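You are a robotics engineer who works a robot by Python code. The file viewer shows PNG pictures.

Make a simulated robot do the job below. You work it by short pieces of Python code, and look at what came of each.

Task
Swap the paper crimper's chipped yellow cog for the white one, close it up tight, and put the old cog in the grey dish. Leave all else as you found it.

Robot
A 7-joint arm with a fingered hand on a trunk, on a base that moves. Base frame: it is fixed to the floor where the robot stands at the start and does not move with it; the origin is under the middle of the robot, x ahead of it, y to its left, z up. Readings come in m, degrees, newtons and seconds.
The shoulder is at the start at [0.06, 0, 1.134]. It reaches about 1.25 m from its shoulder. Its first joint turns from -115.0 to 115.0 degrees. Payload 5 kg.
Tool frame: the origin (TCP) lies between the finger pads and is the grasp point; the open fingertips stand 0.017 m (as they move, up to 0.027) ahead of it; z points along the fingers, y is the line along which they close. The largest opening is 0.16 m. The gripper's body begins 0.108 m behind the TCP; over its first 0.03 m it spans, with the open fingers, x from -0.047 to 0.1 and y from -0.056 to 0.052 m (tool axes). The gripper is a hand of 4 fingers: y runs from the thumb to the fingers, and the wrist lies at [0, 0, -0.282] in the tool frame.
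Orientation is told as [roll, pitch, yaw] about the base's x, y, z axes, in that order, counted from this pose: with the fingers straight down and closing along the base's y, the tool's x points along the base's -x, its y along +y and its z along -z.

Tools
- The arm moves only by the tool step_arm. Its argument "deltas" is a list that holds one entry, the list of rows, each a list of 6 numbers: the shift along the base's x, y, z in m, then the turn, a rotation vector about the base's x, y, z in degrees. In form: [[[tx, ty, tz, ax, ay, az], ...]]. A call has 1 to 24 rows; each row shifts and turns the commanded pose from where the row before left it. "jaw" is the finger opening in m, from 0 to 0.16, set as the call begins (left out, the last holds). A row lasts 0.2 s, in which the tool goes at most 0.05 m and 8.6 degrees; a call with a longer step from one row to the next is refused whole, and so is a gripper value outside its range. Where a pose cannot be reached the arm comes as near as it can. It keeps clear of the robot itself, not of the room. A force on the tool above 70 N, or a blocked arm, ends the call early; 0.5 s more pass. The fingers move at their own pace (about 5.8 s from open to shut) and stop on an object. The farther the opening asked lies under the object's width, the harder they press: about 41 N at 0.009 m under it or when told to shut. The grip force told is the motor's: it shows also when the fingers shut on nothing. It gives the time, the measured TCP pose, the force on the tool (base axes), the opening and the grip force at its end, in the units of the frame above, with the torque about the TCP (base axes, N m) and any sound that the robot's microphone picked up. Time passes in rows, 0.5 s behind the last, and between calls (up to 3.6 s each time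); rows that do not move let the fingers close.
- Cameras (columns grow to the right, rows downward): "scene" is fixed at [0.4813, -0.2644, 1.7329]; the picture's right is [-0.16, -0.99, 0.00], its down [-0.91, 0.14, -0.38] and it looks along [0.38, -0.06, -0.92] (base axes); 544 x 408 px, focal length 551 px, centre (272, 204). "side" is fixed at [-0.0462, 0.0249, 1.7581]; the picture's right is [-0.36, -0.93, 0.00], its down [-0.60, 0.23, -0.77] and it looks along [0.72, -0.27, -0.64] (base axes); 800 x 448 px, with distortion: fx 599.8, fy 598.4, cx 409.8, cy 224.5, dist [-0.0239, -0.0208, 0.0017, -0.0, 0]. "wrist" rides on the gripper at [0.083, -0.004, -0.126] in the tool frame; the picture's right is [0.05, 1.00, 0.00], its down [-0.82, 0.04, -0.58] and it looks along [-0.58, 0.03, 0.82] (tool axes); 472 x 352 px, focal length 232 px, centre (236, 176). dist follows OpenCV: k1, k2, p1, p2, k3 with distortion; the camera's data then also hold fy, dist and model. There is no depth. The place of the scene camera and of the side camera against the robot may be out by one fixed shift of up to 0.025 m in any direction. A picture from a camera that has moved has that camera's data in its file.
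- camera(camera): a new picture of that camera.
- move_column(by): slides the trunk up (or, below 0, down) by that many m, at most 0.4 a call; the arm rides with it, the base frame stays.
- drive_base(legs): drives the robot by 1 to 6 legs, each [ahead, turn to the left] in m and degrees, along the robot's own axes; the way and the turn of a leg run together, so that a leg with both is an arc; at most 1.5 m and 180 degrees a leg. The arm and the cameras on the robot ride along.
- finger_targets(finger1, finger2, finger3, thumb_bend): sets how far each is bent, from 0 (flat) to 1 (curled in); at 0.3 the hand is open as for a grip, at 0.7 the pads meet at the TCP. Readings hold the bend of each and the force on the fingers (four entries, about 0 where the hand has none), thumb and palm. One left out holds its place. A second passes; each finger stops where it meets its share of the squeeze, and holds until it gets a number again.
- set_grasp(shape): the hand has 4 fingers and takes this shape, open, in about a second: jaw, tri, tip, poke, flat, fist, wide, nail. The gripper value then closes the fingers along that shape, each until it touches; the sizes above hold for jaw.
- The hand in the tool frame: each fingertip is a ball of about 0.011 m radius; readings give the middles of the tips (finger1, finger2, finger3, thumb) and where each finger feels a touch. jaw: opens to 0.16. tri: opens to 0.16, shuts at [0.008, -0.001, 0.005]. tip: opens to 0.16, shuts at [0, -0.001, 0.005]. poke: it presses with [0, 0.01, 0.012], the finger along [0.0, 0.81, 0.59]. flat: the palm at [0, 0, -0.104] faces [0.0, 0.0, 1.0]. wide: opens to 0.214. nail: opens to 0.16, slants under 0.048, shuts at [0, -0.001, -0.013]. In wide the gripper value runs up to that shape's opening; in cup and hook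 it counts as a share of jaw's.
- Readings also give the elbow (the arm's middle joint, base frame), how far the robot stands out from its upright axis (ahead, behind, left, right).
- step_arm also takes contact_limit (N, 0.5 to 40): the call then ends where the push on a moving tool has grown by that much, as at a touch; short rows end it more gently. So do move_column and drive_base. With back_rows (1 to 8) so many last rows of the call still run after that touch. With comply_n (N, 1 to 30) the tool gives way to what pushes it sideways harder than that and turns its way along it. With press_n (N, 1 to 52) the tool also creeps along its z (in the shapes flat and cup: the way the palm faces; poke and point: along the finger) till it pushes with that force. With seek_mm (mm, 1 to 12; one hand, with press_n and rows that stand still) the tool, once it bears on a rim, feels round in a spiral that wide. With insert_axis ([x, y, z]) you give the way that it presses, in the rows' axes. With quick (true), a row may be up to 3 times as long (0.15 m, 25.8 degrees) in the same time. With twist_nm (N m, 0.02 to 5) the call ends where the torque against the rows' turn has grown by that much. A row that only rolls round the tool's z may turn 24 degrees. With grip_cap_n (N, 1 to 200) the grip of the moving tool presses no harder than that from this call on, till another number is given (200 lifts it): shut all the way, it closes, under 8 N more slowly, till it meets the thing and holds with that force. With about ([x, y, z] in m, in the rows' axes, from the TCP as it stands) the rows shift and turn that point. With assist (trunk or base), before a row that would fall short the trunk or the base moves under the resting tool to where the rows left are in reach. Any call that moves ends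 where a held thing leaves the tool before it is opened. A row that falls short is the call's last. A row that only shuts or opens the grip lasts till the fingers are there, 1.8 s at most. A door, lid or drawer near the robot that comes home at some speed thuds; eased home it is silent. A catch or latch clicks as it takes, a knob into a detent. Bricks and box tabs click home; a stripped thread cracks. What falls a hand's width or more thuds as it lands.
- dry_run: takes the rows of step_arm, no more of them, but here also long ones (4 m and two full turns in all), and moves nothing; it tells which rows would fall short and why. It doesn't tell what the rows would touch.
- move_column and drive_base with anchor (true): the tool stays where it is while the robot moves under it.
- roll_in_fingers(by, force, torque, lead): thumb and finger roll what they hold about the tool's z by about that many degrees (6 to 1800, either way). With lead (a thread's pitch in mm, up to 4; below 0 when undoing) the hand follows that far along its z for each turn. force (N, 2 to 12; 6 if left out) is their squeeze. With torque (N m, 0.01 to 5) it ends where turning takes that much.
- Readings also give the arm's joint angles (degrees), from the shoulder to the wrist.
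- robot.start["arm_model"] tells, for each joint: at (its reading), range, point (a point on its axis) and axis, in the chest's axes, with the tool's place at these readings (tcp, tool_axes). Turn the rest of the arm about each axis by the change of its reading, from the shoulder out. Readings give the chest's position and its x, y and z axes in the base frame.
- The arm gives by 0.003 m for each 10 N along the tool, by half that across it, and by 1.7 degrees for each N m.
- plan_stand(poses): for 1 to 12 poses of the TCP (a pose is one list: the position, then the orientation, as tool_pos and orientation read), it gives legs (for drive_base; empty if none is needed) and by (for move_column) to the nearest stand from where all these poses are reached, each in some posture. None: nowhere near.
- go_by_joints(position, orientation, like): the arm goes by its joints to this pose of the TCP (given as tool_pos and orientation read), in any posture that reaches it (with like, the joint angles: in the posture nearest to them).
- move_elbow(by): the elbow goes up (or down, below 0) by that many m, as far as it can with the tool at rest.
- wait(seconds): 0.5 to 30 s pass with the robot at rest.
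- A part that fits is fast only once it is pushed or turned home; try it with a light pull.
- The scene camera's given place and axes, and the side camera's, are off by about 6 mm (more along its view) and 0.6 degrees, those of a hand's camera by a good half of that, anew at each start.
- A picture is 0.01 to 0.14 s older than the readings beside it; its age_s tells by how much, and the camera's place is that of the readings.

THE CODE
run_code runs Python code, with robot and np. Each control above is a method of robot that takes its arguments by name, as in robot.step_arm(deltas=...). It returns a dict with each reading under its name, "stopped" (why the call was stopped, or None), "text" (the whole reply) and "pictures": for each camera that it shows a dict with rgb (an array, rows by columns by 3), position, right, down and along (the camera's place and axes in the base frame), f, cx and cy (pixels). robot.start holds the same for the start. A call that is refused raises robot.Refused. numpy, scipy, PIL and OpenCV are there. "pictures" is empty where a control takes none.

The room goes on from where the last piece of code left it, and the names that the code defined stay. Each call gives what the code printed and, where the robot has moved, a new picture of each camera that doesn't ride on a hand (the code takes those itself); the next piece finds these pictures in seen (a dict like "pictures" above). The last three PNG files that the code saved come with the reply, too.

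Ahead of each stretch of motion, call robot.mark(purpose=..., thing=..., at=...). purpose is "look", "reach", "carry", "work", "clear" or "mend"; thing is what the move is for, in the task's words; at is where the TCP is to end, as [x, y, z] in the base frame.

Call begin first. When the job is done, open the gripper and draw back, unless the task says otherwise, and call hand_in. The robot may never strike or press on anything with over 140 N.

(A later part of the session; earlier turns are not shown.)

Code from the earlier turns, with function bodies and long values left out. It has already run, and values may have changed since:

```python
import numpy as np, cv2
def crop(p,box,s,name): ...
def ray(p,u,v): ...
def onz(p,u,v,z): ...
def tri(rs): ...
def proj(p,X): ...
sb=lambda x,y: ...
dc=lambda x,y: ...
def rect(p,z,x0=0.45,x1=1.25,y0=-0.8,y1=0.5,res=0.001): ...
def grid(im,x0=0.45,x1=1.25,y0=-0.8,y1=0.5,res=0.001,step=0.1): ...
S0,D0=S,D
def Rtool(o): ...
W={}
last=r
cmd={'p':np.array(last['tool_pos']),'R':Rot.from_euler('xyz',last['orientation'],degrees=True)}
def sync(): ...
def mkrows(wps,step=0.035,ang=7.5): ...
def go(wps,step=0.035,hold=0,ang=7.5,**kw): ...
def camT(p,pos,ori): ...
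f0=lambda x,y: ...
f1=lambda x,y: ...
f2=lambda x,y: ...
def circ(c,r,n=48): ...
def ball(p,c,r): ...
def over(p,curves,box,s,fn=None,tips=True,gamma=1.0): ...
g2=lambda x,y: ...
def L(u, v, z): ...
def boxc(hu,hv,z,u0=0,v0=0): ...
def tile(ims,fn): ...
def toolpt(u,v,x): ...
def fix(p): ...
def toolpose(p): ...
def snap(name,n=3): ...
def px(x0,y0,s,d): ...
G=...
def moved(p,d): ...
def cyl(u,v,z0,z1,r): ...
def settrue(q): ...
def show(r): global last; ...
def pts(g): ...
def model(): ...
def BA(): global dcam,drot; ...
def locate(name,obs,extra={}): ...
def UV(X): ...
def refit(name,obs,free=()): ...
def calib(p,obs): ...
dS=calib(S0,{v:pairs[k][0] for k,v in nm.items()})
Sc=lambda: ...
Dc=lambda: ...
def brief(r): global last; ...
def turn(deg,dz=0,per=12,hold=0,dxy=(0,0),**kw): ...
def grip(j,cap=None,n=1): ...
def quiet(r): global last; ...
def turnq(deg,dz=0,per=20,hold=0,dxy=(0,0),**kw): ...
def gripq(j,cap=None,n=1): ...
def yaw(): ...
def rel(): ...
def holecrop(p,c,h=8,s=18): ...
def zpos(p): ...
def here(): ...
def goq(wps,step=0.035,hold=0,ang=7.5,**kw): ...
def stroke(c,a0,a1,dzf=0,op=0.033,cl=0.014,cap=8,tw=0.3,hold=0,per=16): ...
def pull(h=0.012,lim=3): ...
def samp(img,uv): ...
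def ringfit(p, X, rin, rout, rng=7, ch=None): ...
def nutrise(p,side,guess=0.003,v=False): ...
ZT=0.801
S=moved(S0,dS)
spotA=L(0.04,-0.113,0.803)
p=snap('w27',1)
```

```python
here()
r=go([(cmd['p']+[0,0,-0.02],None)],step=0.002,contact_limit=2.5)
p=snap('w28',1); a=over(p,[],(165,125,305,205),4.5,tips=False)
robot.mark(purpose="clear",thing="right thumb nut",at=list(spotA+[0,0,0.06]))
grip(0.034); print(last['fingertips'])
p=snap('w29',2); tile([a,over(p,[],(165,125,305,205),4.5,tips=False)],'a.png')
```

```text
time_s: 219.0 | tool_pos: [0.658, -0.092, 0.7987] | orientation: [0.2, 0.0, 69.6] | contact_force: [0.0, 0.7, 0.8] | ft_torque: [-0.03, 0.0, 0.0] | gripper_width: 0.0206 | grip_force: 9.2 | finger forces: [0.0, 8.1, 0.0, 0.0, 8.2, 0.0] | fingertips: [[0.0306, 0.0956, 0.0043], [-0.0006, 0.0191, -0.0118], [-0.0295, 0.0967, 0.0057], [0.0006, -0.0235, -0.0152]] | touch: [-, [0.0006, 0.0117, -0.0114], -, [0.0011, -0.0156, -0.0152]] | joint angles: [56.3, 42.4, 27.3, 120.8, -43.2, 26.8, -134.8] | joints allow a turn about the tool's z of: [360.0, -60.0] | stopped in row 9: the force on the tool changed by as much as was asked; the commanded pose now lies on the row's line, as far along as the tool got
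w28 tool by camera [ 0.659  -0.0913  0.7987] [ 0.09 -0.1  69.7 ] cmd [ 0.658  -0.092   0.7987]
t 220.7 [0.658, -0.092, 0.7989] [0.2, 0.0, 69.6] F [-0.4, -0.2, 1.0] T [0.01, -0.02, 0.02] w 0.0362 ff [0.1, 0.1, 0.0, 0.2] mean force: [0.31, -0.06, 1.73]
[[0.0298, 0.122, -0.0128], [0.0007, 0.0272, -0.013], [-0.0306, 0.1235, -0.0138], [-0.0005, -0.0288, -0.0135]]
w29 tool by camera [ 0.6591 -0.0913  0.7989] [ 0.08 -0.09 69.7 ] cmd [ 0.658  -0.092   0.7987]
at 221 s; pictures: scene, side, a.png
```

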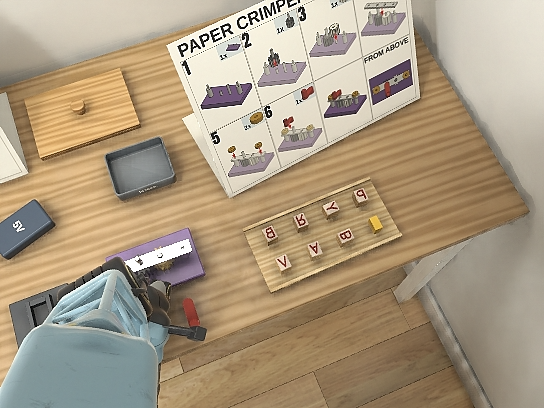

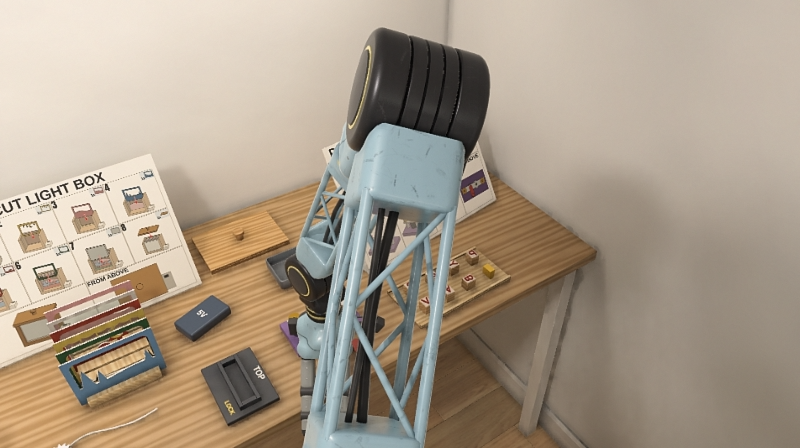

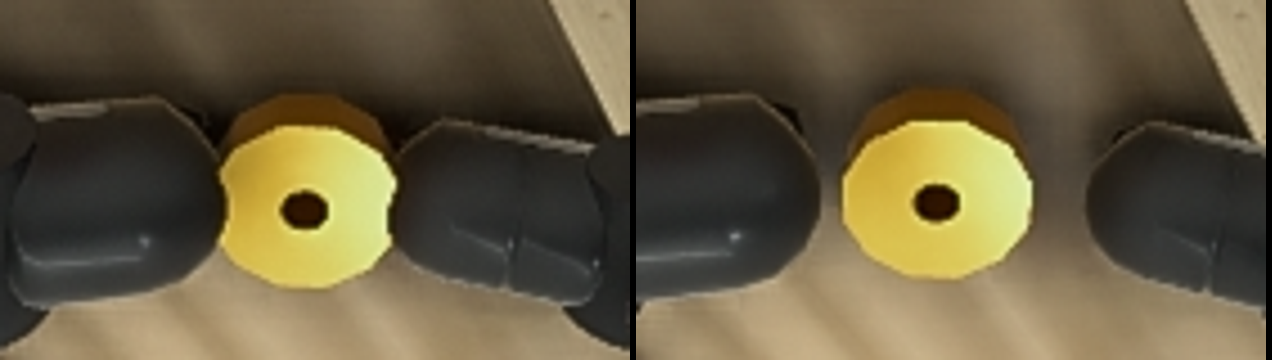

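```python
nutA=onz(W['w29'],165+(937-636)/4.5,125+202/4.5,ZT+0.012); print(nutA,UV(nutA))
robot.mark(purpose="reach",thing="left thumb nut",at=list(L(G['un'],0,0.8535)))
here()
r=go([(cmd['p']+[0,0,0.025],None,0.0125),(L(0.05,-0.095,0.885),58),(L(G['un'],-0.03,0.895),-50),(L(G['un'],0,0.888),G['a']-90-45),(L(G['un'],0,0.872),G['a']-90-52,0.008)],ang=8.5)
p=snap('w30',2); over(p,model(),(100,20,360,240),4.5,'a.png');
```

```text
[ 0.6604 -0.0928  0.813 ] [ 0.0369 -0.1114  0.813 ]
Traceback (most recent call last):
  File "code54", line 5, in <module>
    r=go([(cmd['p']+[0,0,0.025],None,0.0125),(L(0.05,-0.095,0.885),58),(L(G['un'],-0.03,0.895),-50),(L(G['un'],0,0.888),G['a']-90-45),(L(G['un'],0,0.872),G['a']-90-52,0.008)],ang=8.5)
  File "code7", line 17, in go
    r=robot.step_arm(deltas=[rows],**kw); show(r)
Refused: the rows must be a list of 1 to 24 entries
at 221 s; pictures: none, as the robot has not moved
```

```python
r=go([(cmd['p']+[0,0,0.025],None,0.0125),(L(0.05,-0.095,0.885),55),(L(G['un'],-0.005,0.895),-85)],ang=8.5)
p=snap('w30a',1)
r=go([(L(G['un'],0,0.872),G['a']-90-50)],ang=8.5)
p=snap('w30',2); over(p,model(),(100,20,360,240),4.5,'a.png'); over(W['w30a'],model(),(100,40,360,280),4,'b.png');
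```

```text
time_s: 225.5 | tool_pos: [0.761, -0.0537, 0.895] | orientation: [-0.1, 0.1, -85.2] | contact_force: [-0.3, 0.5, -1.0] | ft_torque: [0.01, 0.01, -0.02] | gripper_width: 0.0317 | grip_force: 0.1 | finger forces: [0.0, 0.0, 0.0, 0.0, 0.0, 0.0] | fingertips: [[0.0301, 0.1243, -0.0148], [-0.0002, 0.0272, -0.0117], [-0.0299, 0.1251, -0.0156], [-0.0005, -0.0288, -0.0135]] | joint angles: [25.9, 35.6, -3.0, 106.8, 3.0, 37.8, -15.1] | joints allow a turn about the tool's z of: [230.0, -210.0]
w30a tool by camera [ 0.7598 -0.0536  0.8957] [ -0.08   0.11 -85.17] cmd [ 0.7599 -0.0511  0.895 ]
time_s: 226.8 | tool_pos: [0.7644, -0.0513, 0.8718] | orientation: [-0.4, 0.1, -126.8] | contact_force: [-0.1, 0.0, 0.3] | ft_torque: [0.0, -0.02, -0.03] | gripper_width: 0.0317 | grip_force: 0.0 | finger forces: [0.1, 0.0, 0.0, 0.0, 0.0, 0.1] | fingertips: [[0.0301, 0.1243, -0.0148], [-0.0002, 0.0272, -0.0117], [-0.0299, 0.1251, -0.0156], [-0.0005, -0.0288, -0.0135]] | joint angles: [17.9, 38.6, -13.0, 106.1, 13.8, 37.0, 18.0] | joints allow a turn about the tool's z of: [190.0, -250.0]
w30 tool by camera [ 0.7651 -0.0482  0.8735] [  -0.29    0.03 -126.87] cmd [ 0.7648 -0.05    0.872 ]
at 227 s; pictures: scene, side, a.png, b.png
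```

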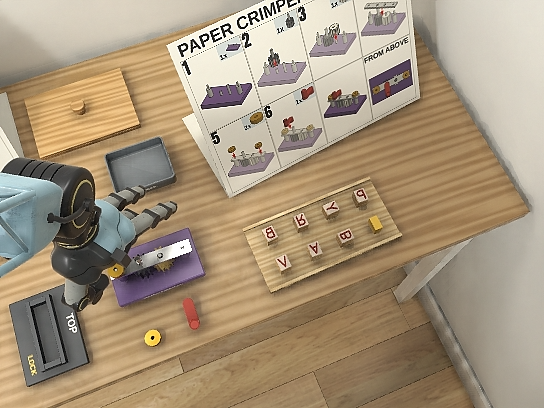

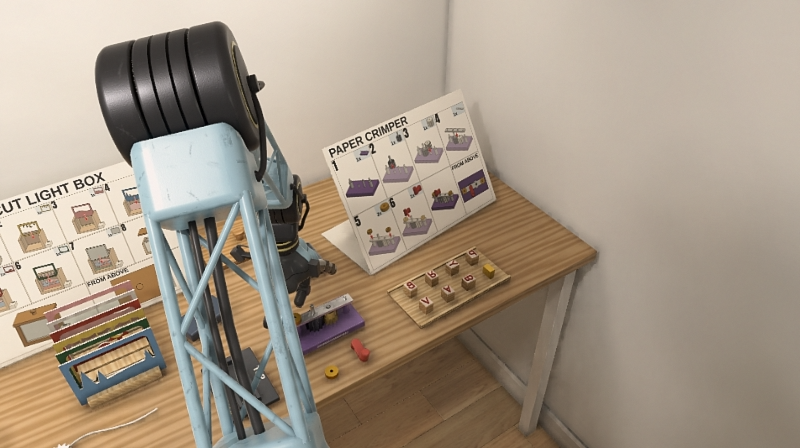

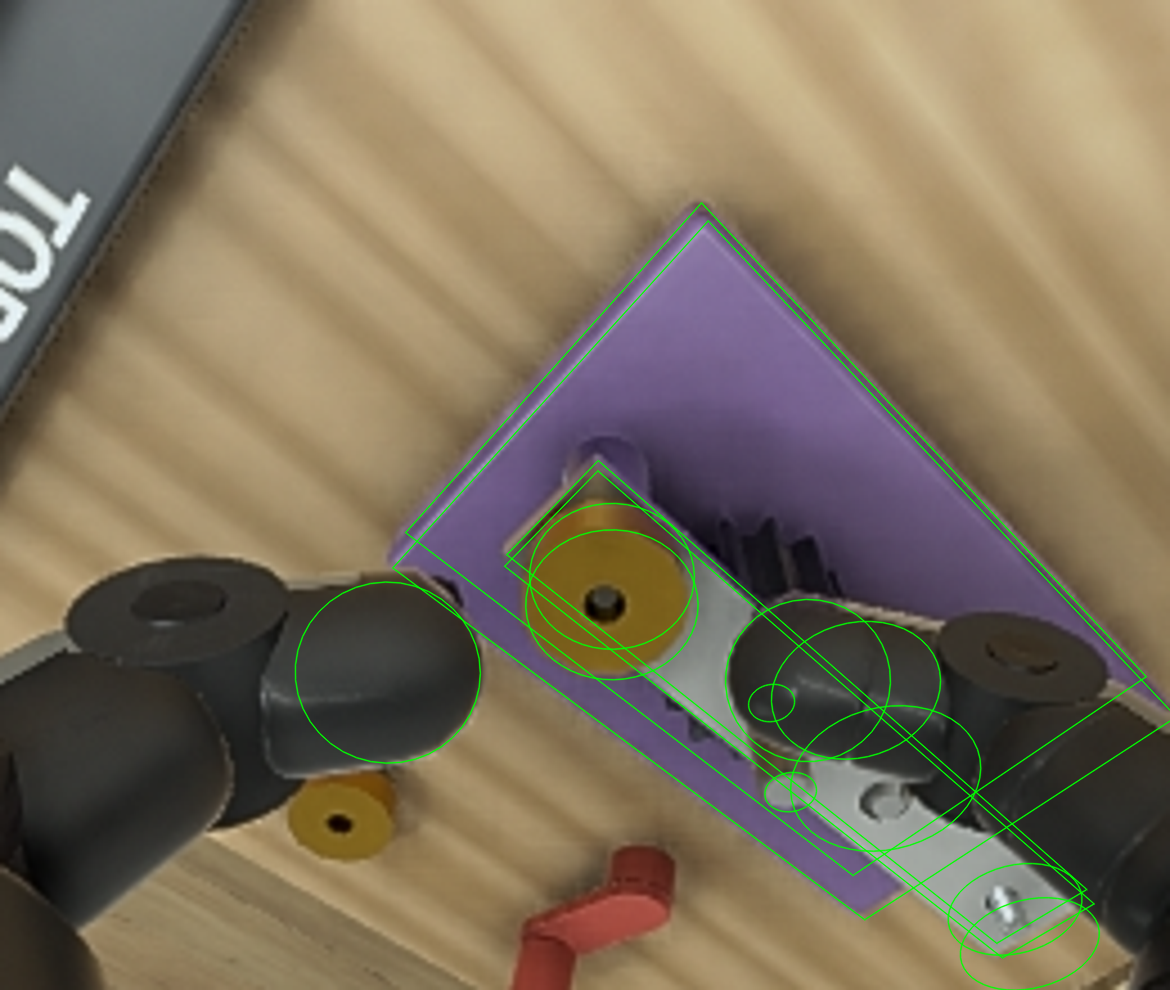

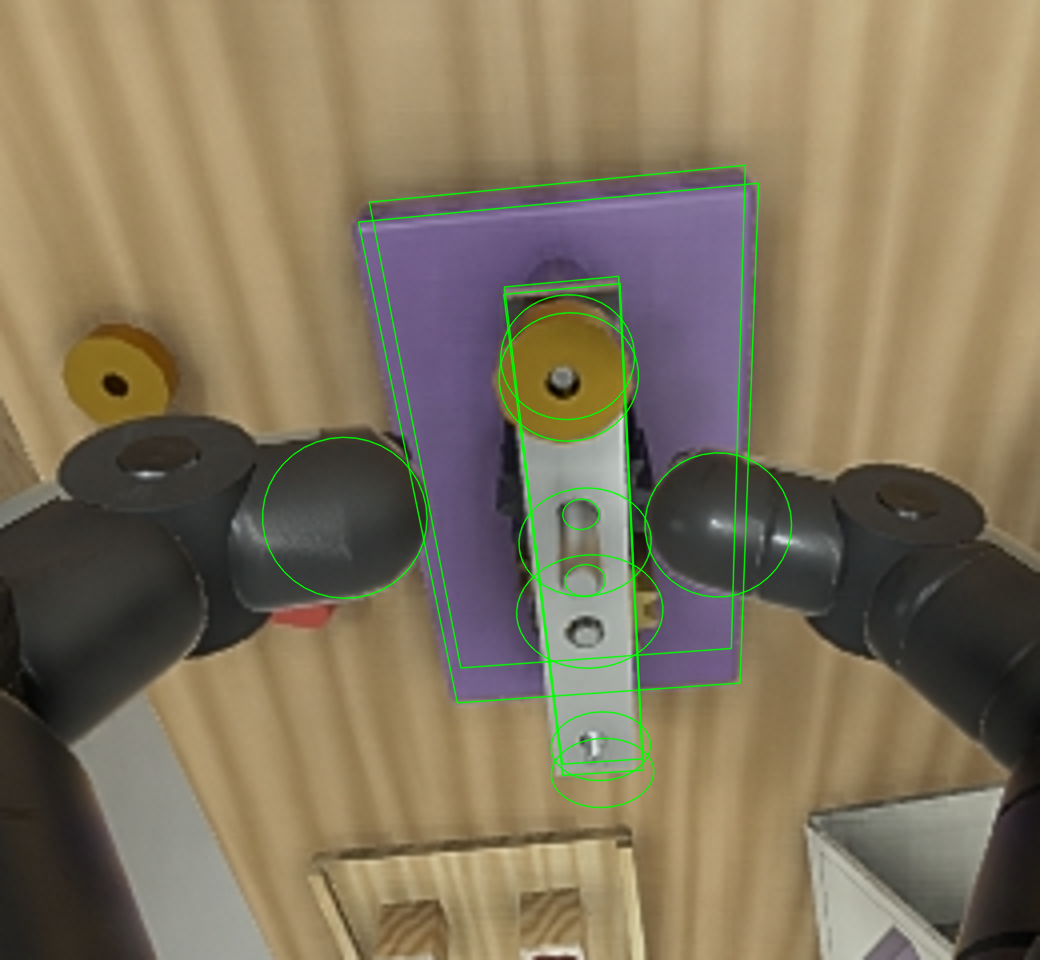

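```python
q=refit('w30a',px(100,40,4,dict(nL=(562,381),st=(582,580),FL=(354,223),BL=(757,186),FR=(452,700),BR=(738,684))))
q=locate('w30',px(100,20,4.5,dict(nL=(604,603),st=(786,791))))
cL=L(G['un'],0,0.8535)+[0.0007,0,0]
r=go([(cL,G['a']-90-53)],step=0.004,contact_limit=3)
robot.mark(purpose="work",thing="left thumb nut",at=list(cL))
if not r['stopped']:
    grip(0.014,12,n=3)
p=snap('w31',1); over(p,model(),(100,20,360,240),4.5,'a.png');
```

```text
crimper [ 0.7765 -0.1038 13.2332] dz 0.0002 rise [] cost 3.2 tool uvz [ 0.0527 -0.0048  0.8959]
true tool [ 0.7648 -0.0496  0.8734] uvz [0.0554 0.001  0.8734] shift [-0.0003 -0.0013 -0.0002] cost 3.6
time_s: 228.3 | tool_pos: [0.7641, -0.0523, 0.8526] | orientation: [0.0, 0.3, -129.4] | contact_force: [0.2, -0.3, 1.7] | ft_torque: [-0.04, 0.0, -0.01] | gripper_width: 0.0322 | grip_force: 0.1 | finger forces: [0.1, 1.4, 0.0, 0.0, 0.0, 0.0] | fingertips: [[0.0301, 0.1243, -0.0148], [-0.0002, 0.0272, -0.0117], [-0.0299, 0.1251, -0.0156], [-0.0005, -0.0288, -0.0135]] | touch: [-, [-0.0046, 0.02, -0.002], -, -] | joint angles: [18.0, 40.2, -13.1, 106.5, 15.1, 34.8, 19.4] | joints allow a turn about the tool's z of: [190.0, -250.0]
t 230.1 [0.7642, -0.0523, 0.8521] [0.0, 0.3, -129.4] F [0.6, -0.9, 0.5] T [0.0, -0.02, -0.01] w 0.0201 ff [0.1, 10.8, 0.0, 9.1] mean force: [0.7, -0.46, 1.13] touch: [-, [0.0, 0.0121, -0.0113], -, [0.0001, -0.0134, -0.0135]]
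w31 tool by camera [ 0.7656 -0.0504  0.8526] [   0.01    0.2  -129.39] cmd [ 0.7647 -0.0505  0.8535]
at 230 s; pictures: scene, side, a.png
```

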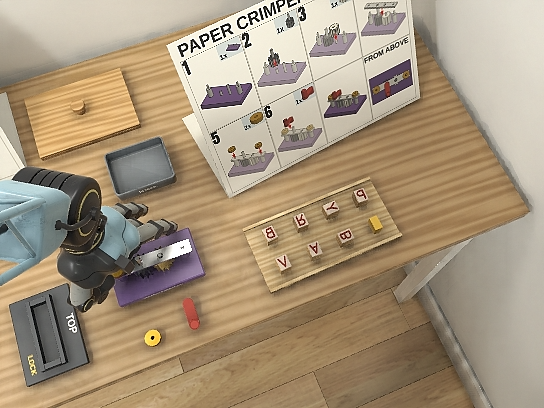

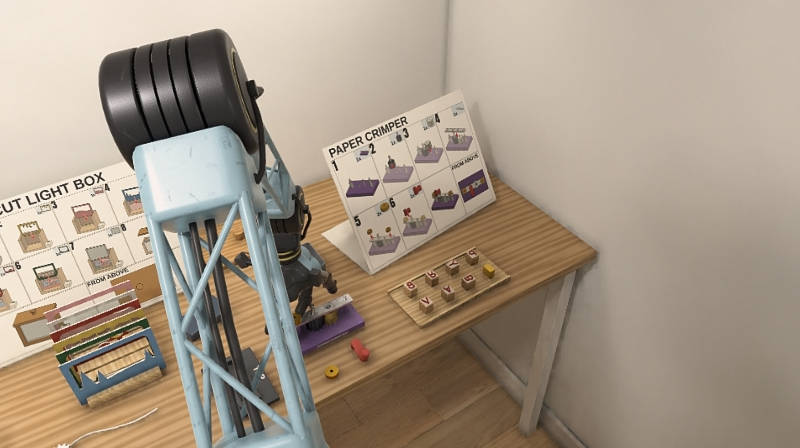

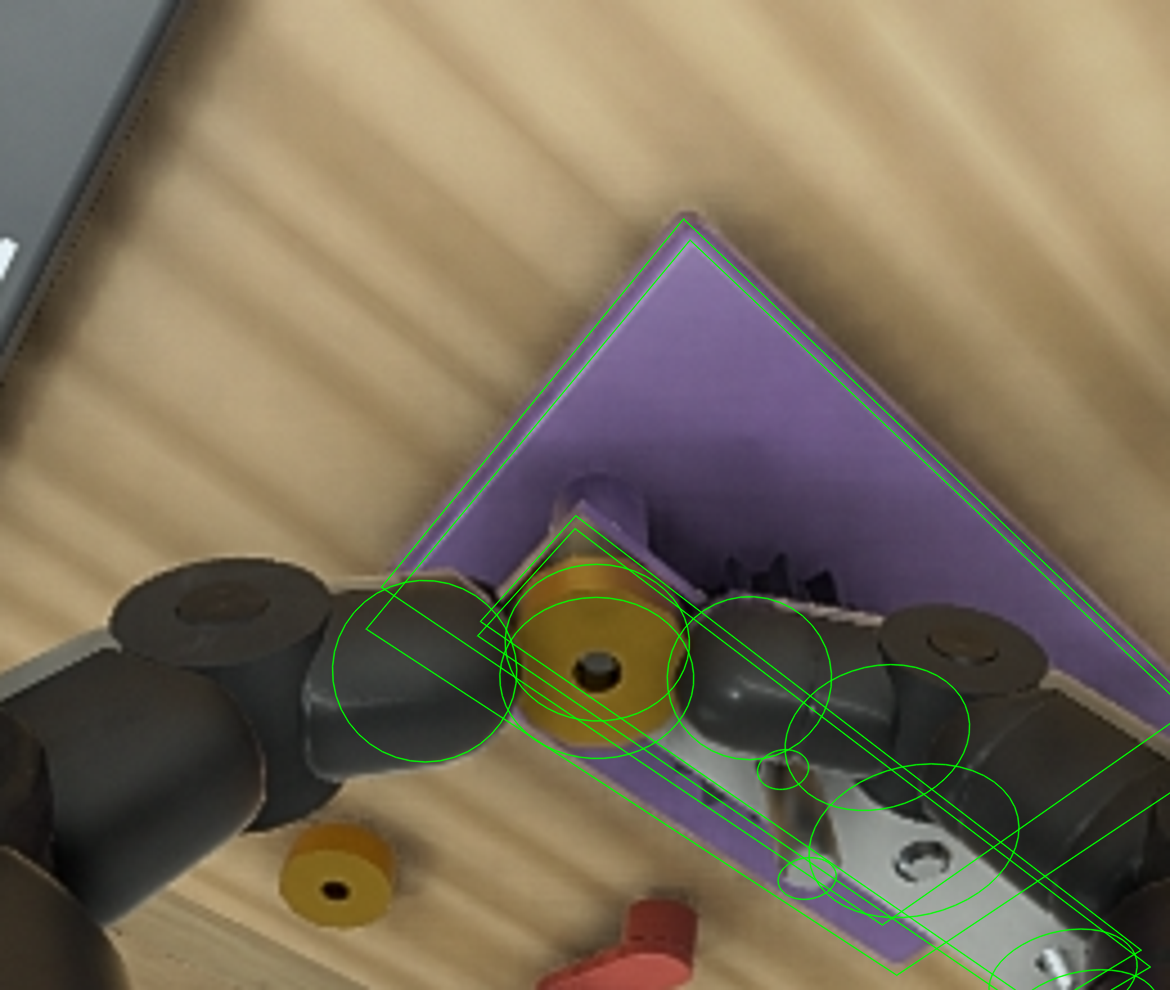

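```python
here()
ims=[over(p,[],(205,140,265,200),5,tips=False,gamma=0.7)]
for d in (6,8):
    r=turn(d,dz=0.0002,per=4)
    ims.append(over(snap('s',1),[],(205,140,265,200),5,tips=False,gamma=0.7))
    if abs(r['ft_torque'][2])>0.3: break
tile(ims,'b.png')
```

```text
t 231.0 [0.7646, -0.0515, 0.8513] [0.0, 0.1, -123.7] F [0.1, -0.7, 0.5] T [0.01, 0.0, -0.02] w 0.0201 ff [0.0, 9.8, 0.0, 9.6] touch: [-, [0.0007, 0.0116, -0.0122], -, [0.0005, -0.0133, -0.0137]]
s tool by camera [ 0.766  -0.0509  0.8528] [  -0.01    0.12 -123.6 ] cmd [ 0.7649 -0.0509  0.8531]
t 231.8 [0.7648, -0.0515, 0.8516] [0.0, 0.0, -115.6] F [-0.3, 0.9, 0.2] T [-0.01, -0.01, -0.01] w 0.0201 ff [0.0, 9.6, 0.1, 9.8] touch: [-, [-0.0004, 0.0107, -0.0121], -, [-0.0004, -0.0141, -0.014]]
s tool by camera [ 0.7644 -0.0512  0.8531] [   0.06   -0.05 -115.62] cmd [ 0.7649 -0.0509  0.8533]
at 232 s; pictures: scene, side, b.png
```

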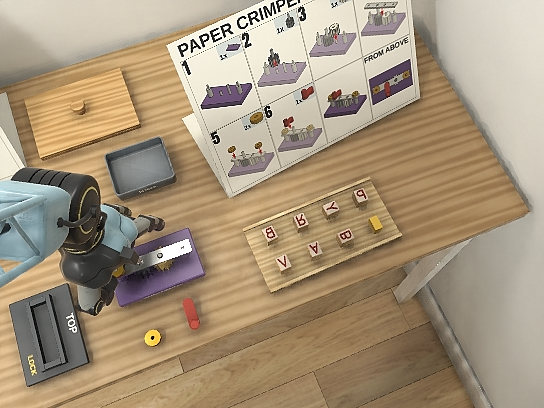

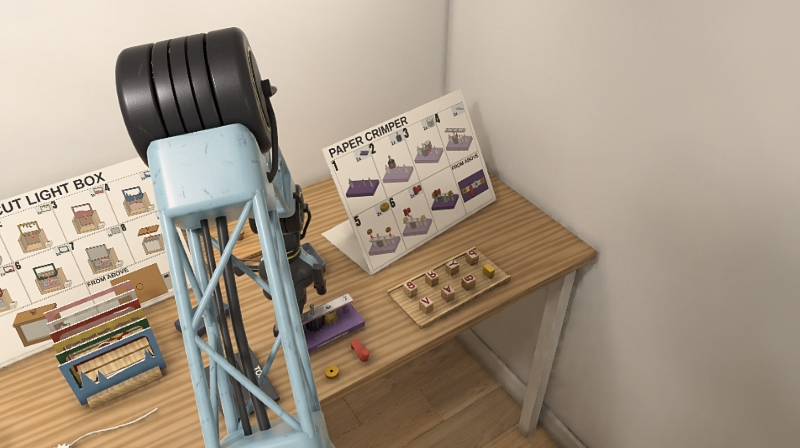

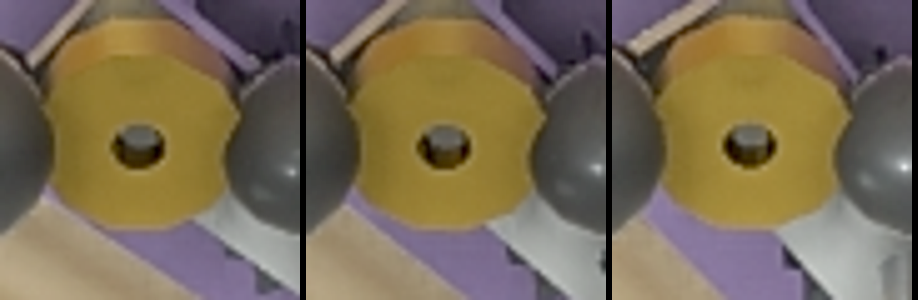

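```python
r=turn(52-rel(),dz=0.0012,per=14,twist_nm=0.2)
tot=105; z=0.8545
p=snap('s',1); over(p,model(),(100,20,360,260),4,'b.png')
if not r['stopped']:
  for i in range(5):
    r=stroke(np.r_[cL[:2],z],-54,52,dzf=0.0005,cap=8,tw=0.2); z+=0.0002; tot+=106
    if r['stopped'] or np.linalg.norm(r['contact_force'][:2])>6 or 'heard' in r['text']: break
print(tot)
p=snap('s',1); over(p,model(),(100,20,360,260),4,'a.png');
```

```text
t 233.6 [0.7659, -0.0511, 0.8531] [0.0, 0.0, -24.6] F [1.8, 3.7, -1.8] T [-0.04, 0.03, -0.05] w 0.0191 ff [0.0, 11.8, 0.0, 7.3] touch: [-, [0.0006, 0.0117, -0.0118], -, [-0.0003, -0.0129, -0.0132]]
s tool by camera [ 0.7651 -0.0497  0.8546] [  0.05  -0.04 -24.52] cmd [ 0.7649 -0.0509  0.8545]
t 241.4 [0.7661, -0.0518, 0.8536] [0.1, 0.1, -25.0] F [3.1, 0.3, 1.0] T [-0.05, 0.02, 0.0] w 0.0203 ff [0.0, 8.2, 0.0, 5.9] touch: [-, [0.0025, 0.0133, -0.0113], -, [0.0022, -0.0128, -0.0115]]
t 248.2 [0.764, -0.0502, 0.8551] [0.2, -0.1, -24.3] F [-0.1, 3.3, 0.6] T [-0.08, -0.03, 0.02] w 0.0206 ff [0.1, 8.5, 0.0, 5.0] touch: [-, [0.0011, 0.0123, -0.0122], -, [-0.0005, -0.0138, -0.0121]]
t 254.7 [0.7651, -0.0502, 0.8526] [0.4, 0.2, -24.2] F [-0.3, 2.6, 0.0] T [-0.01, -0.05, -0.01] w 0.0205 ff [0.1, 7.6, 0.1, 5.1] touch: [-, [0.0, 0.012, -0.0119], -, [0.0002, -0.0127, -0.0131]]
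t 261.6 [0.7649, -0.05, 0.856] [0.4, -0.1, -24.4] F [-0.1, 2.0, 1.0] T [-0.04, 0.0, -0.04] w 0.0199 ff [0.0, 7.0, 0.1, 5.3] touch: [-, [0.0008, 0.0118, -0.0123], -, [-0.0001, -0.0139, -0.0123]]
t 268.2 [0.764, -0.0516, 0.8538] [0.1, -0.1, -24.0] F [2.1, 1.9, -0.2] T [-0.03, 0.03, -0.02] w 0.0204 ff [0.0, 8.1, 0.1, 4.6] touch: [-, [-0.0006, 0.0122, -0.0118], -, [0.0007, -0.0122, -0.0138]]
635
s tool by camera [ 0.7648 -0.0503  0.8548] [ -0.02  -0.12 -23.93] cmd [ 0.7649 -0.0503  0.8558]
at 268 s; pictures: scene, side, b.png, a.png
```

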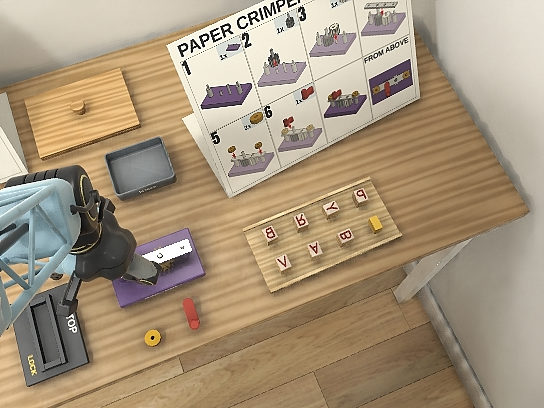

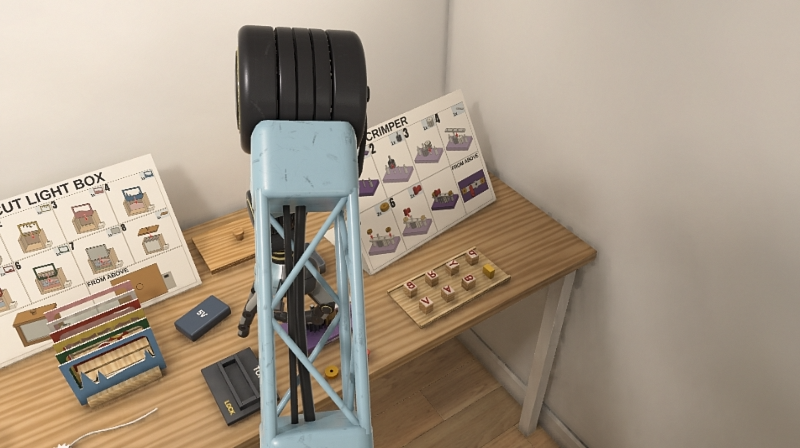

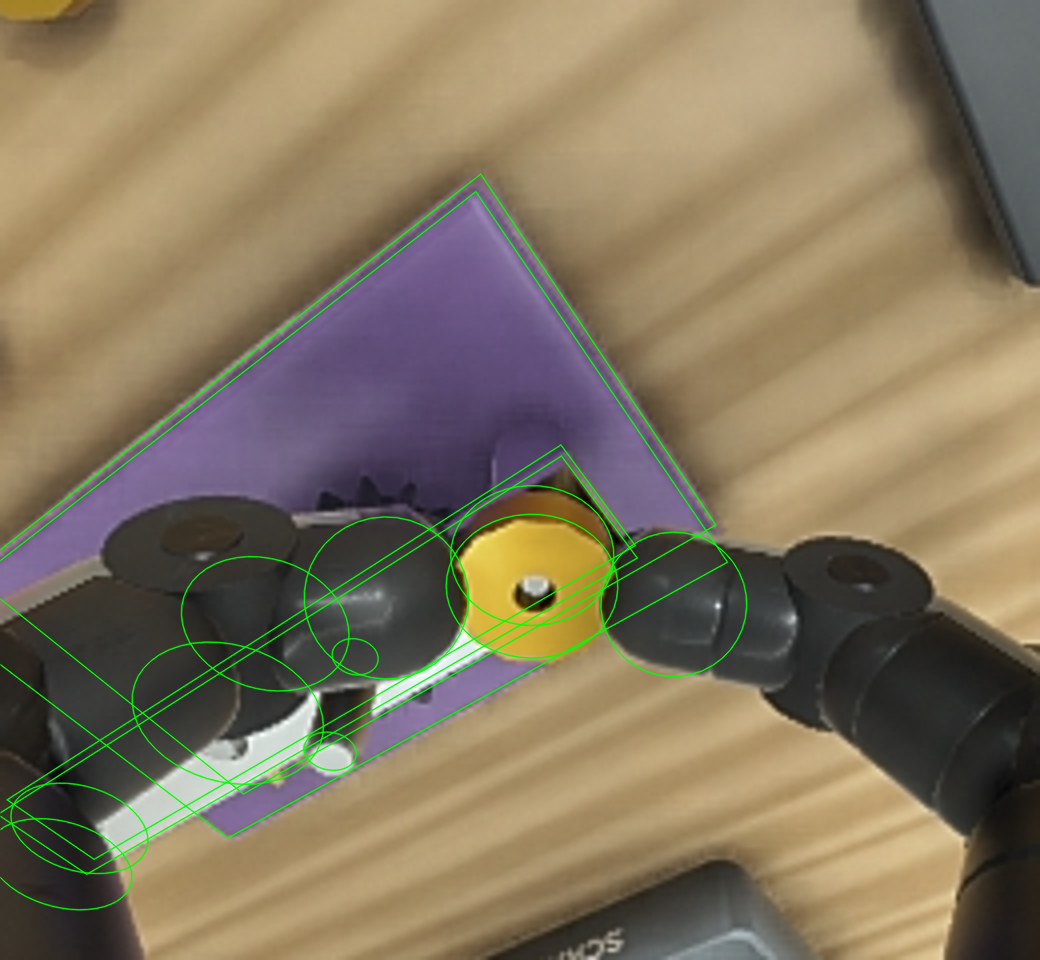

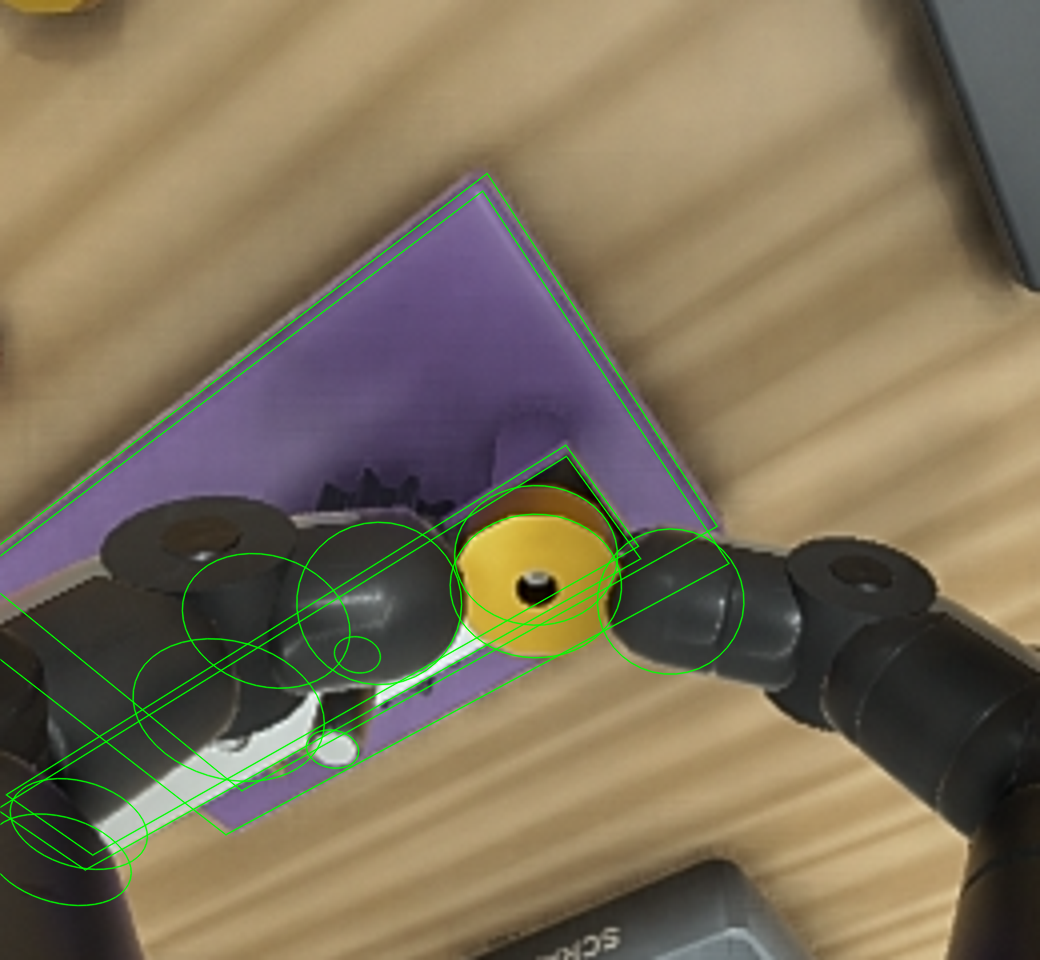

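```python
def riseL(p,guess=0.003):
    g=-np.log(p['rgb'].astype(float).mean(2)+25)
    X0=L(G['up'],0,G['zs']); h,_=ringfit(p,X0,0.0027,0.0045,ch=g,rng=5)
    n,_=ringfit(p,L(G['un'],0,G['zn']+guess),0.0025,0.004,rng=9)
    sh=X0-onz(p,*h,X0[2]); o,d=ray(p,*n);o=o+sh;c=L(G['un'],0,0)
    t=((c-o)[:2]@d[:2])/(d[:2]@d[:2]); return (o+t*d)[2]-G['zn']
print(riseL(p))
cL=cL+[0.0004,0.0008,0]; z=0.8552; ims=[]
for i in range(6):
    r=stroke(np.r_[cL[:2],z],-54,52,dzf=0.0005 if i<5 else 0.003,cap=8,tw=0.2); z+=0.0001; tot+=106
    p=fix(robot.camera(camera='wrist')['pictures']['wrist']); print('   ',tot,round(1000*riseL(p),2)); ims.append(over(p,[],(200,135,270,205),5,tips=False))
    if r['stopped'] or np.linalg.norm(r['contact_force'][:2])>6 or 'heard' in r['text']: break
tile(ims[-3:],'b.png')
p=snap('s',1); over(p,model(),(100,20,360,260),4,'a.png');
```

```text
-0.00032512919377203353
t 275.8 [0.7634, -0.0504, 0.8546] [0.0, 0.0, -25.3] F [-1.9, 3.7, -0.4] T [-0.05, -0.05, -0.01] w 0.0198 ff [0.1, 7.2, 0.0, 5.7] touch: [-, [0.0007, 0.0118, -0.0122], -, [-0.0005, -0.0139, -0.0115]]
    741 0.26
t 283.2 [0.766, -0.0514, 0.8567] [0.3, -0.2, -24.9] F [-0.3, 2.6, -0.4] T [0.0, 0.03, 0.0] w 0.0204 ff [0.0, 7.3, 0.0, 4.5] touch: [-, [0.0012, 0.0119, -0.0126], -, [0.0016, -0.0141, -0.012]]
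    847 -0.25
t 289.8 [0.7649, -0.0502, 0.8556] [-0.1, 0.1, -24.3] F [-2.0, 3.0, 0.3] T [-0.03, -0.02, -0.01] w 0.02 ff [0.0, 7.6, 0.1, 5.7] touch: [-, [-0.0004, 0.0107, -0.0123], -, [-0.0001, -0.0141, -0.0143]]
    953 0.74
t 296.6 [0.7658, -0.0492, 0.855] [0.3, 0.0, -24.3] F [-3.7, 2.0, -0.4] T [-0.04, -0.09, -0.04] w 0.0199 ff [0.0, 7.1, 0.0, 6.4] touch: [-, [0.0003, 0.0117, -0.012], -, [-0.0013, -0.0144, -0.0144]]
    1059 0.76
t 304.2 [0.766, -0.051, 0.8561] [0.3, -0.1, -24.9] F [-0.4, 3.0, 0.3] T [0.0, -0.01, -0.01] w 0.0204 ff [0.0, 7.8, 0.1, 5.6] touch: [-, [0.0002, 0.0114, -0.0118], -, [0.0005, -0.0141, -0.0129]]
    1165 1.48
t 311.2 [0.7664, -0.0508, 0.8572] [0.0, 0.1, -24.6] F [-1.0, 1.0, -0.6] T [0.0, 0.03, 0.05] w 0.0208 ff [0.0, 6.3, 0.0, 6.1] touch: [-, [0.0003, 0.0102, -0.0124], -, [0.0002, -0.0133, -0.0129]]
    1271 6.32
s tool by camera [ 0.7661 -0.0514  0.8583] [  0.07  -0.17 -24.74] cmd [ 0.7654 -0.0498  0.8587]
at 311 s; pictures: scene, side, b.png, a.png
```

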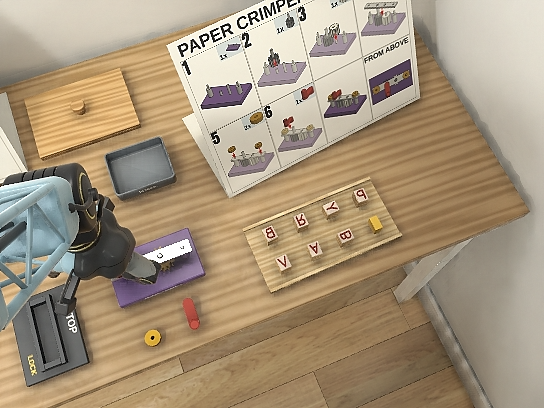

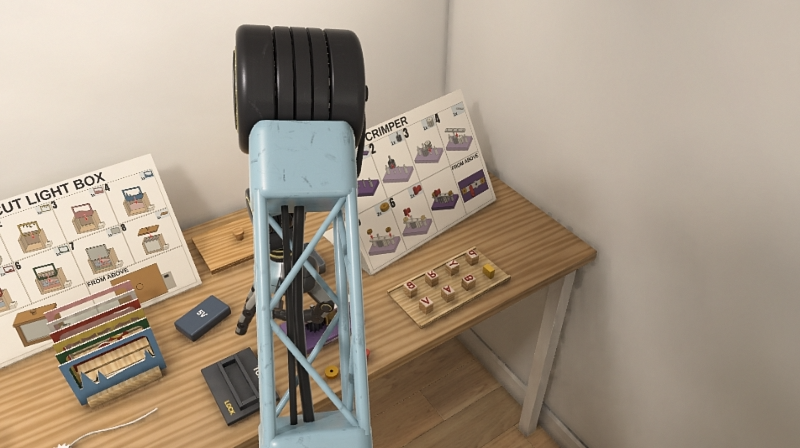

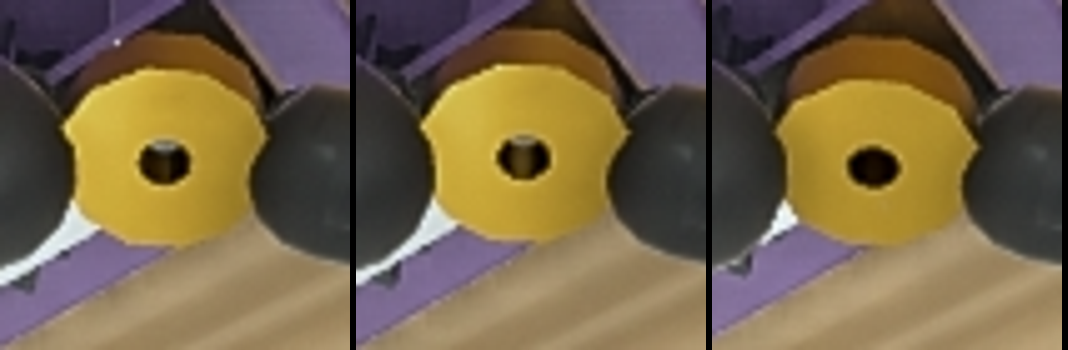

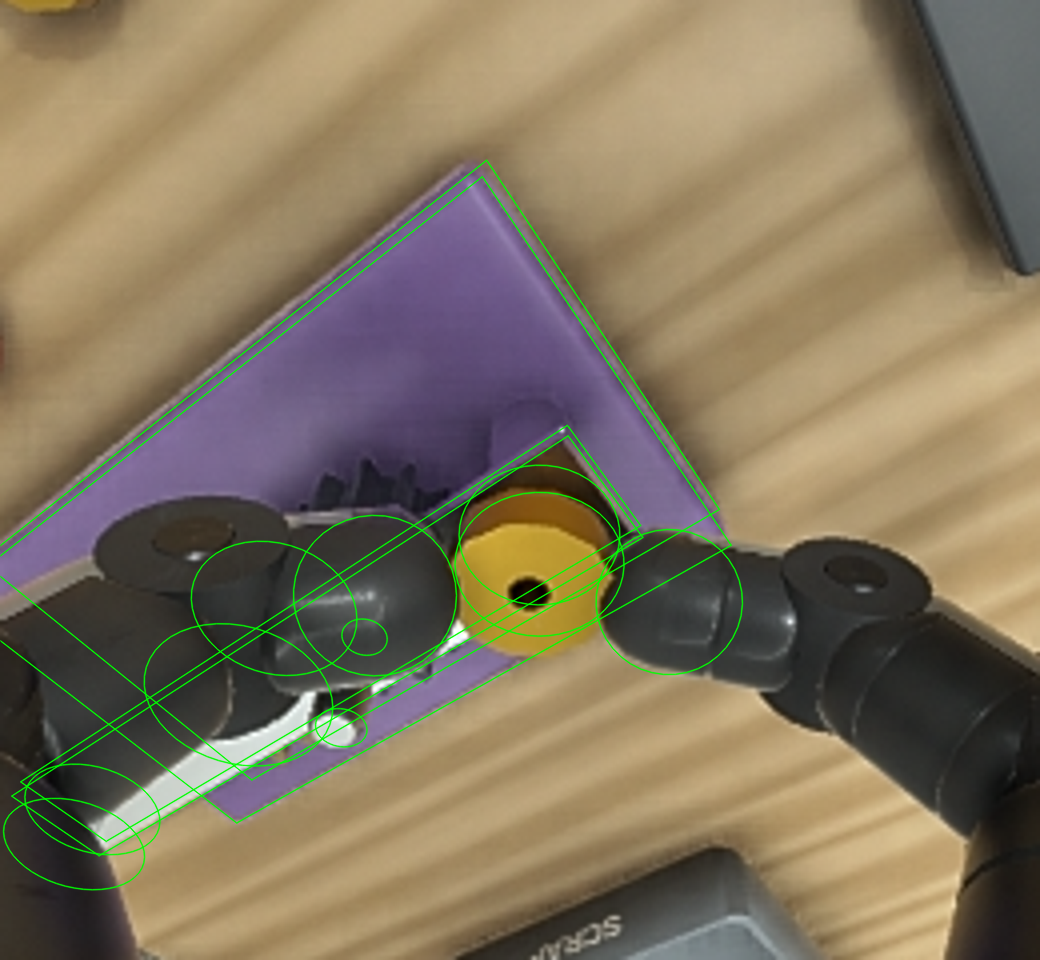

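```python
here()
spotB=L(0.098,-0.1125,0.80)
robot.mark(purpose="carry",thing="left thumb nut",at=list(spotB))
r=go([(cmd['p']+[-0.001,0.0005,0.002],None),(cmd['p']+[-0.001,0.0005,0.011],None)],step=0.003,contact_limit=4)
p=snap('s',1); ims=[over(p,[],(165,125,305,205),4.5,tips=False)]
if not r['stopped'] and r['gripper_width']>0.018:
    r=go([(cmd['p']+[0,0,0.018],None,0.018),(L(0.09,-0.09,0.875),40),(spotB+[0,0,0.045],70),(spotB+[0,0,0.010],70,0.015)],ang=8)
    p=snap('w32',1); ims.append(over(p,[],(165,125,305,205),4.5,tips=False)); over(p,model(),(0,0,472,300),2.7,'a.png')
tile(ims,'b.png')
```

```text
time_s: 312.4 | tool_pos: [0.7651, -0.0517, 0.8673] | orientation: [0.1, 0.0, -24.9] | contact_force: [-0.4, 0.4, -0.7] | ft_torque: [0.01, 0.0, -0.03] | gripper_width: 0.0205 | grip_force: 3.1 | finger forces: [0.0, 2.8, 0.1, 0.0, 2.8, 0.1] | fingertips: [[0.0302, 0.107, -0.0016], [-0.0005, 0.0207, -0.0121], [-0.0297, 0.1062, -0.0013], [-0.0006, -0.0253, -0.0141]] | touch: [-, [0.0005, 0.0112, -0.0109], -, [0.0005, -0.0137, -0.0109]] | joint angles: [37.8, 38.9, 12.8, 106.4, -13.5, 36.2, -61.5] | joints allow a turn about the tool's z of: [290.0, -150.0]
s tool by camera [ 0.7637 -0.0508  0.8684] [ -0.08  -0.04 -24.99] cmd [ 0.7653 -0.0501  0.8693]
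time_s: 316.3 | tool_pos: [0.6457, -0.0337, 0.8084] | orientation: [0.4, 0.2, 69.7] | contact_force: [-0.4, -0.1, 0.0] | ft_torque: [-0.01, 0.08, -0.02] | gripper_width: 0.0192 | grip_force: 4.0 | finger forces: [0.1, 3.9, 0.0, 0.0, 3.6, 0.1] | fingertips: [[0.0302, 0.1052, -0.0011], [0.0005, 0.0189, -0.0117], [-0.0301, 0.1048, -0.001], [-0.0006, -0.0253, -0.0141]] | touch: [-, [0.0004, 0.0107, -0.0112], -, [0.001, -0.0141, -0.01]] | joint angles: [51.8, 40.3, 28.6, 124.1, -44.2, 26.5, -127.4] | joints allow a turn about the tool's z of: [360.0, -60.0]
w32 tool by camera [ 0.6454 -0.0336  0.8089] [ 0.47  0.14 69.68] cmd [ 0.6446 -0.0341  0.81  ]
at 316 s; pictures: scene, side, a.png, b.png
```

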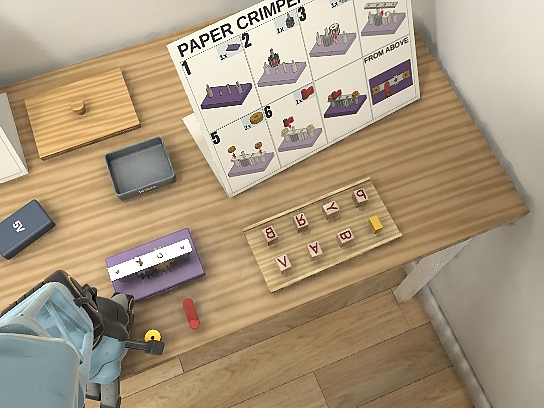

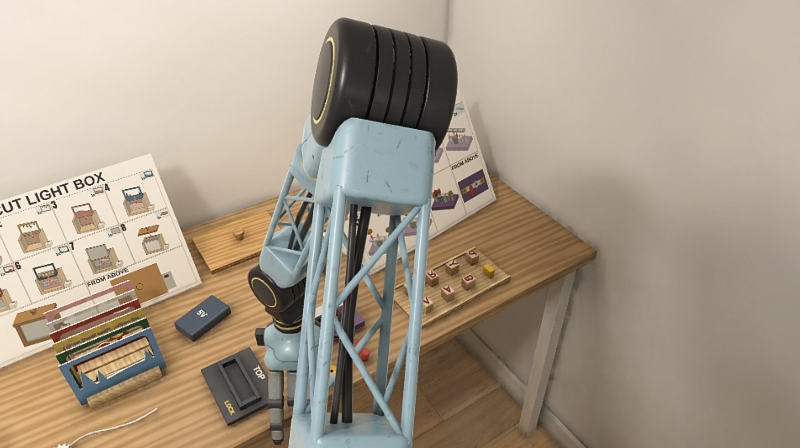

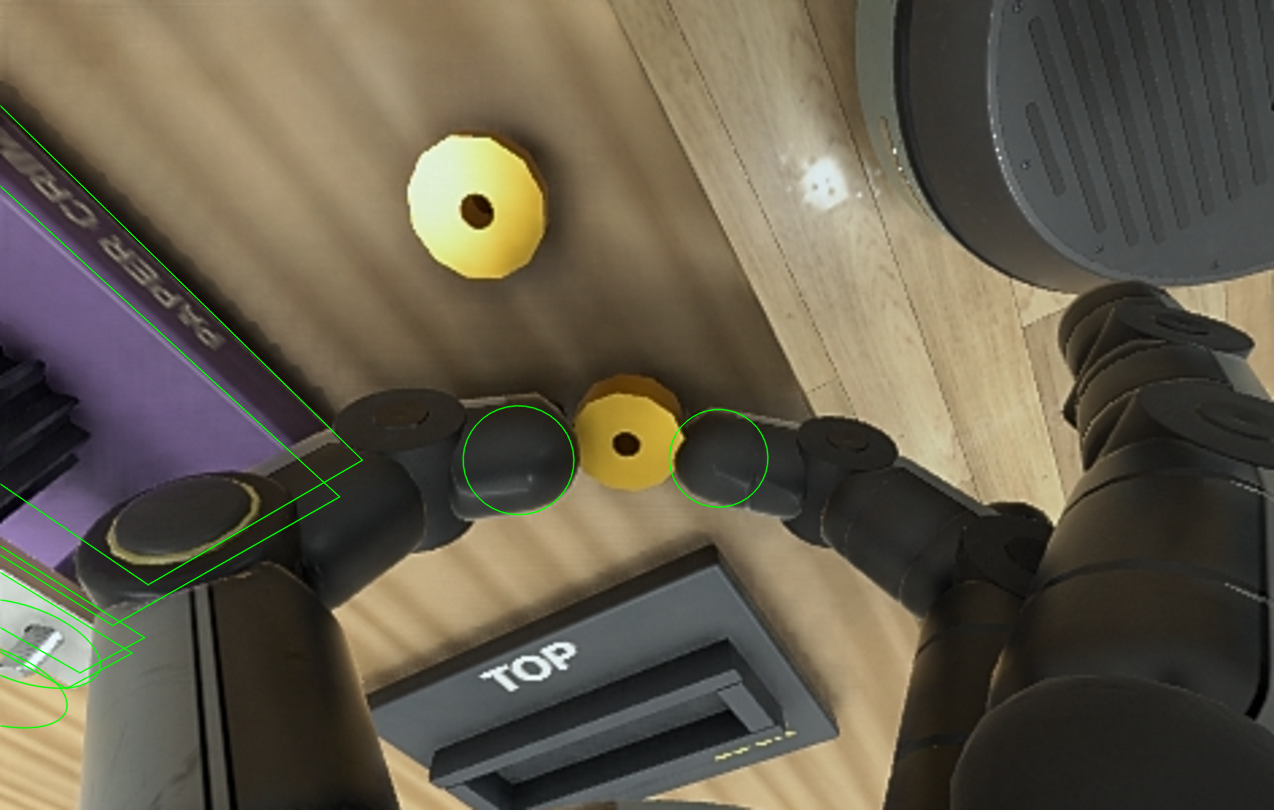

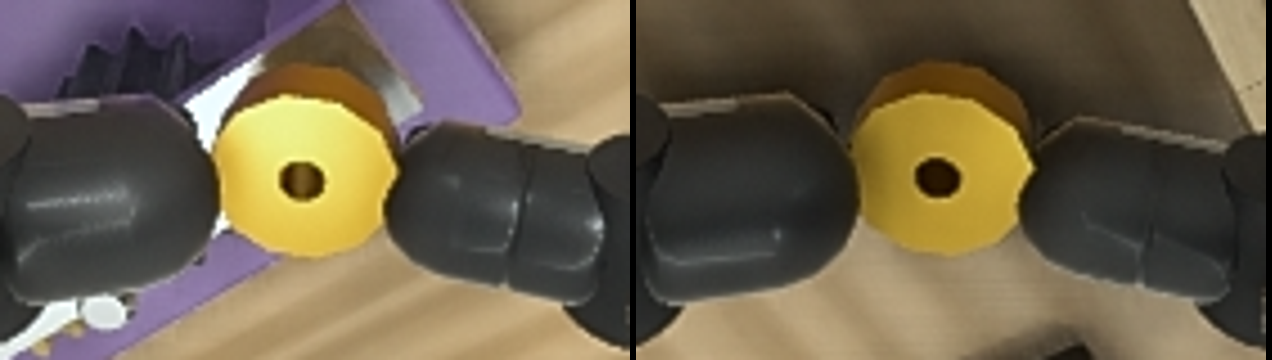

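```python
here()
r=go([(cmd['p']+[0,0,-0.012],None)],step=0.002,contact_limit=2.5)
robot.mark(purpose="clear",thing="left thumb nut",at=list(spotB+[0,0,0.06]))
grip(0.034)
p=snap('w33',2); over(p,[],(100,30,340,210),4.5,'b.png',tips=False)
here()
robot.mark(purpose="reach",thing="paper crimper's bridge",at=list(L(0,0,0.857)))
YB=G['a']+90
rows,_,_=mkrows([(cmd['p']+[0,0,0.025],None,0.0125),(L(0.075,-0.10,0.885),80),(L(0.01,-0.02,0.915),YB),(L(0,0,0.857),YB)])
print(robot.dry_run(deltas=[rows])['text'])
```

```text
time_s: 318.1 | tool_pos: [0.6426, -0.0348, 0.7995] | orientation: [0.4, 0.4, 70.2] | contact_force: [0.6, 0.3, 0.1] | ft_torque: [0.01, -0.02, 0.01] | gripper_width: 0.0205 | grip_force: 5.3 | finger forces: [0.0, 4.9, 0.0, 0.1, 5.1, 0.1] | fingertips: [[0.0301, 0.103, 0.0005], [0.0005, 0.0189, -0.0117], [-0.0305, 0.1025, 0.0006], [-0.0006, -0.0253, -0.0141]] | touch: [-, [0.0011, 0.0105, -0.0111], -, [0.0004, -0.014, -0.012]] | joint angles: [51.0, 41.0, 27.5, 124.2, -45.3, 25.5, -126.8] | joints allow a turn about the tool's z of: [360.0, -70.0] | stopped in row 6: the force on the tool changed by as much as was asked; the commanded pose now lies on the row's line, as far along as the tool got
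t 319.8 [0.6426, -0.0348, 0.7993] [0.4, 0.4, 70.2] F [0.7, -0.3, 0.9] T [-0.04, -0.01, 0.0] w 0.0343 ff [0.1, 0.1, 0.0, 0.0] mean force: [-0.12, 0.01, 0.3]
w33 tool by camera [ 0.6439 -0.0328  0.8009] [ 0.34  0.23 70.33] cmd [ 0.6426 -0.0348  0.7995]
every row is in reach
fingertips at the last pose, as now bent (base frame): [[0.662, -0.162, 0.872], [0.75, -0.111, 0.869], [0.654, -0.102, 0.867], [0.806, -0.098, 0.871]]
at 320 s; pictures: scene, side, b.png
```

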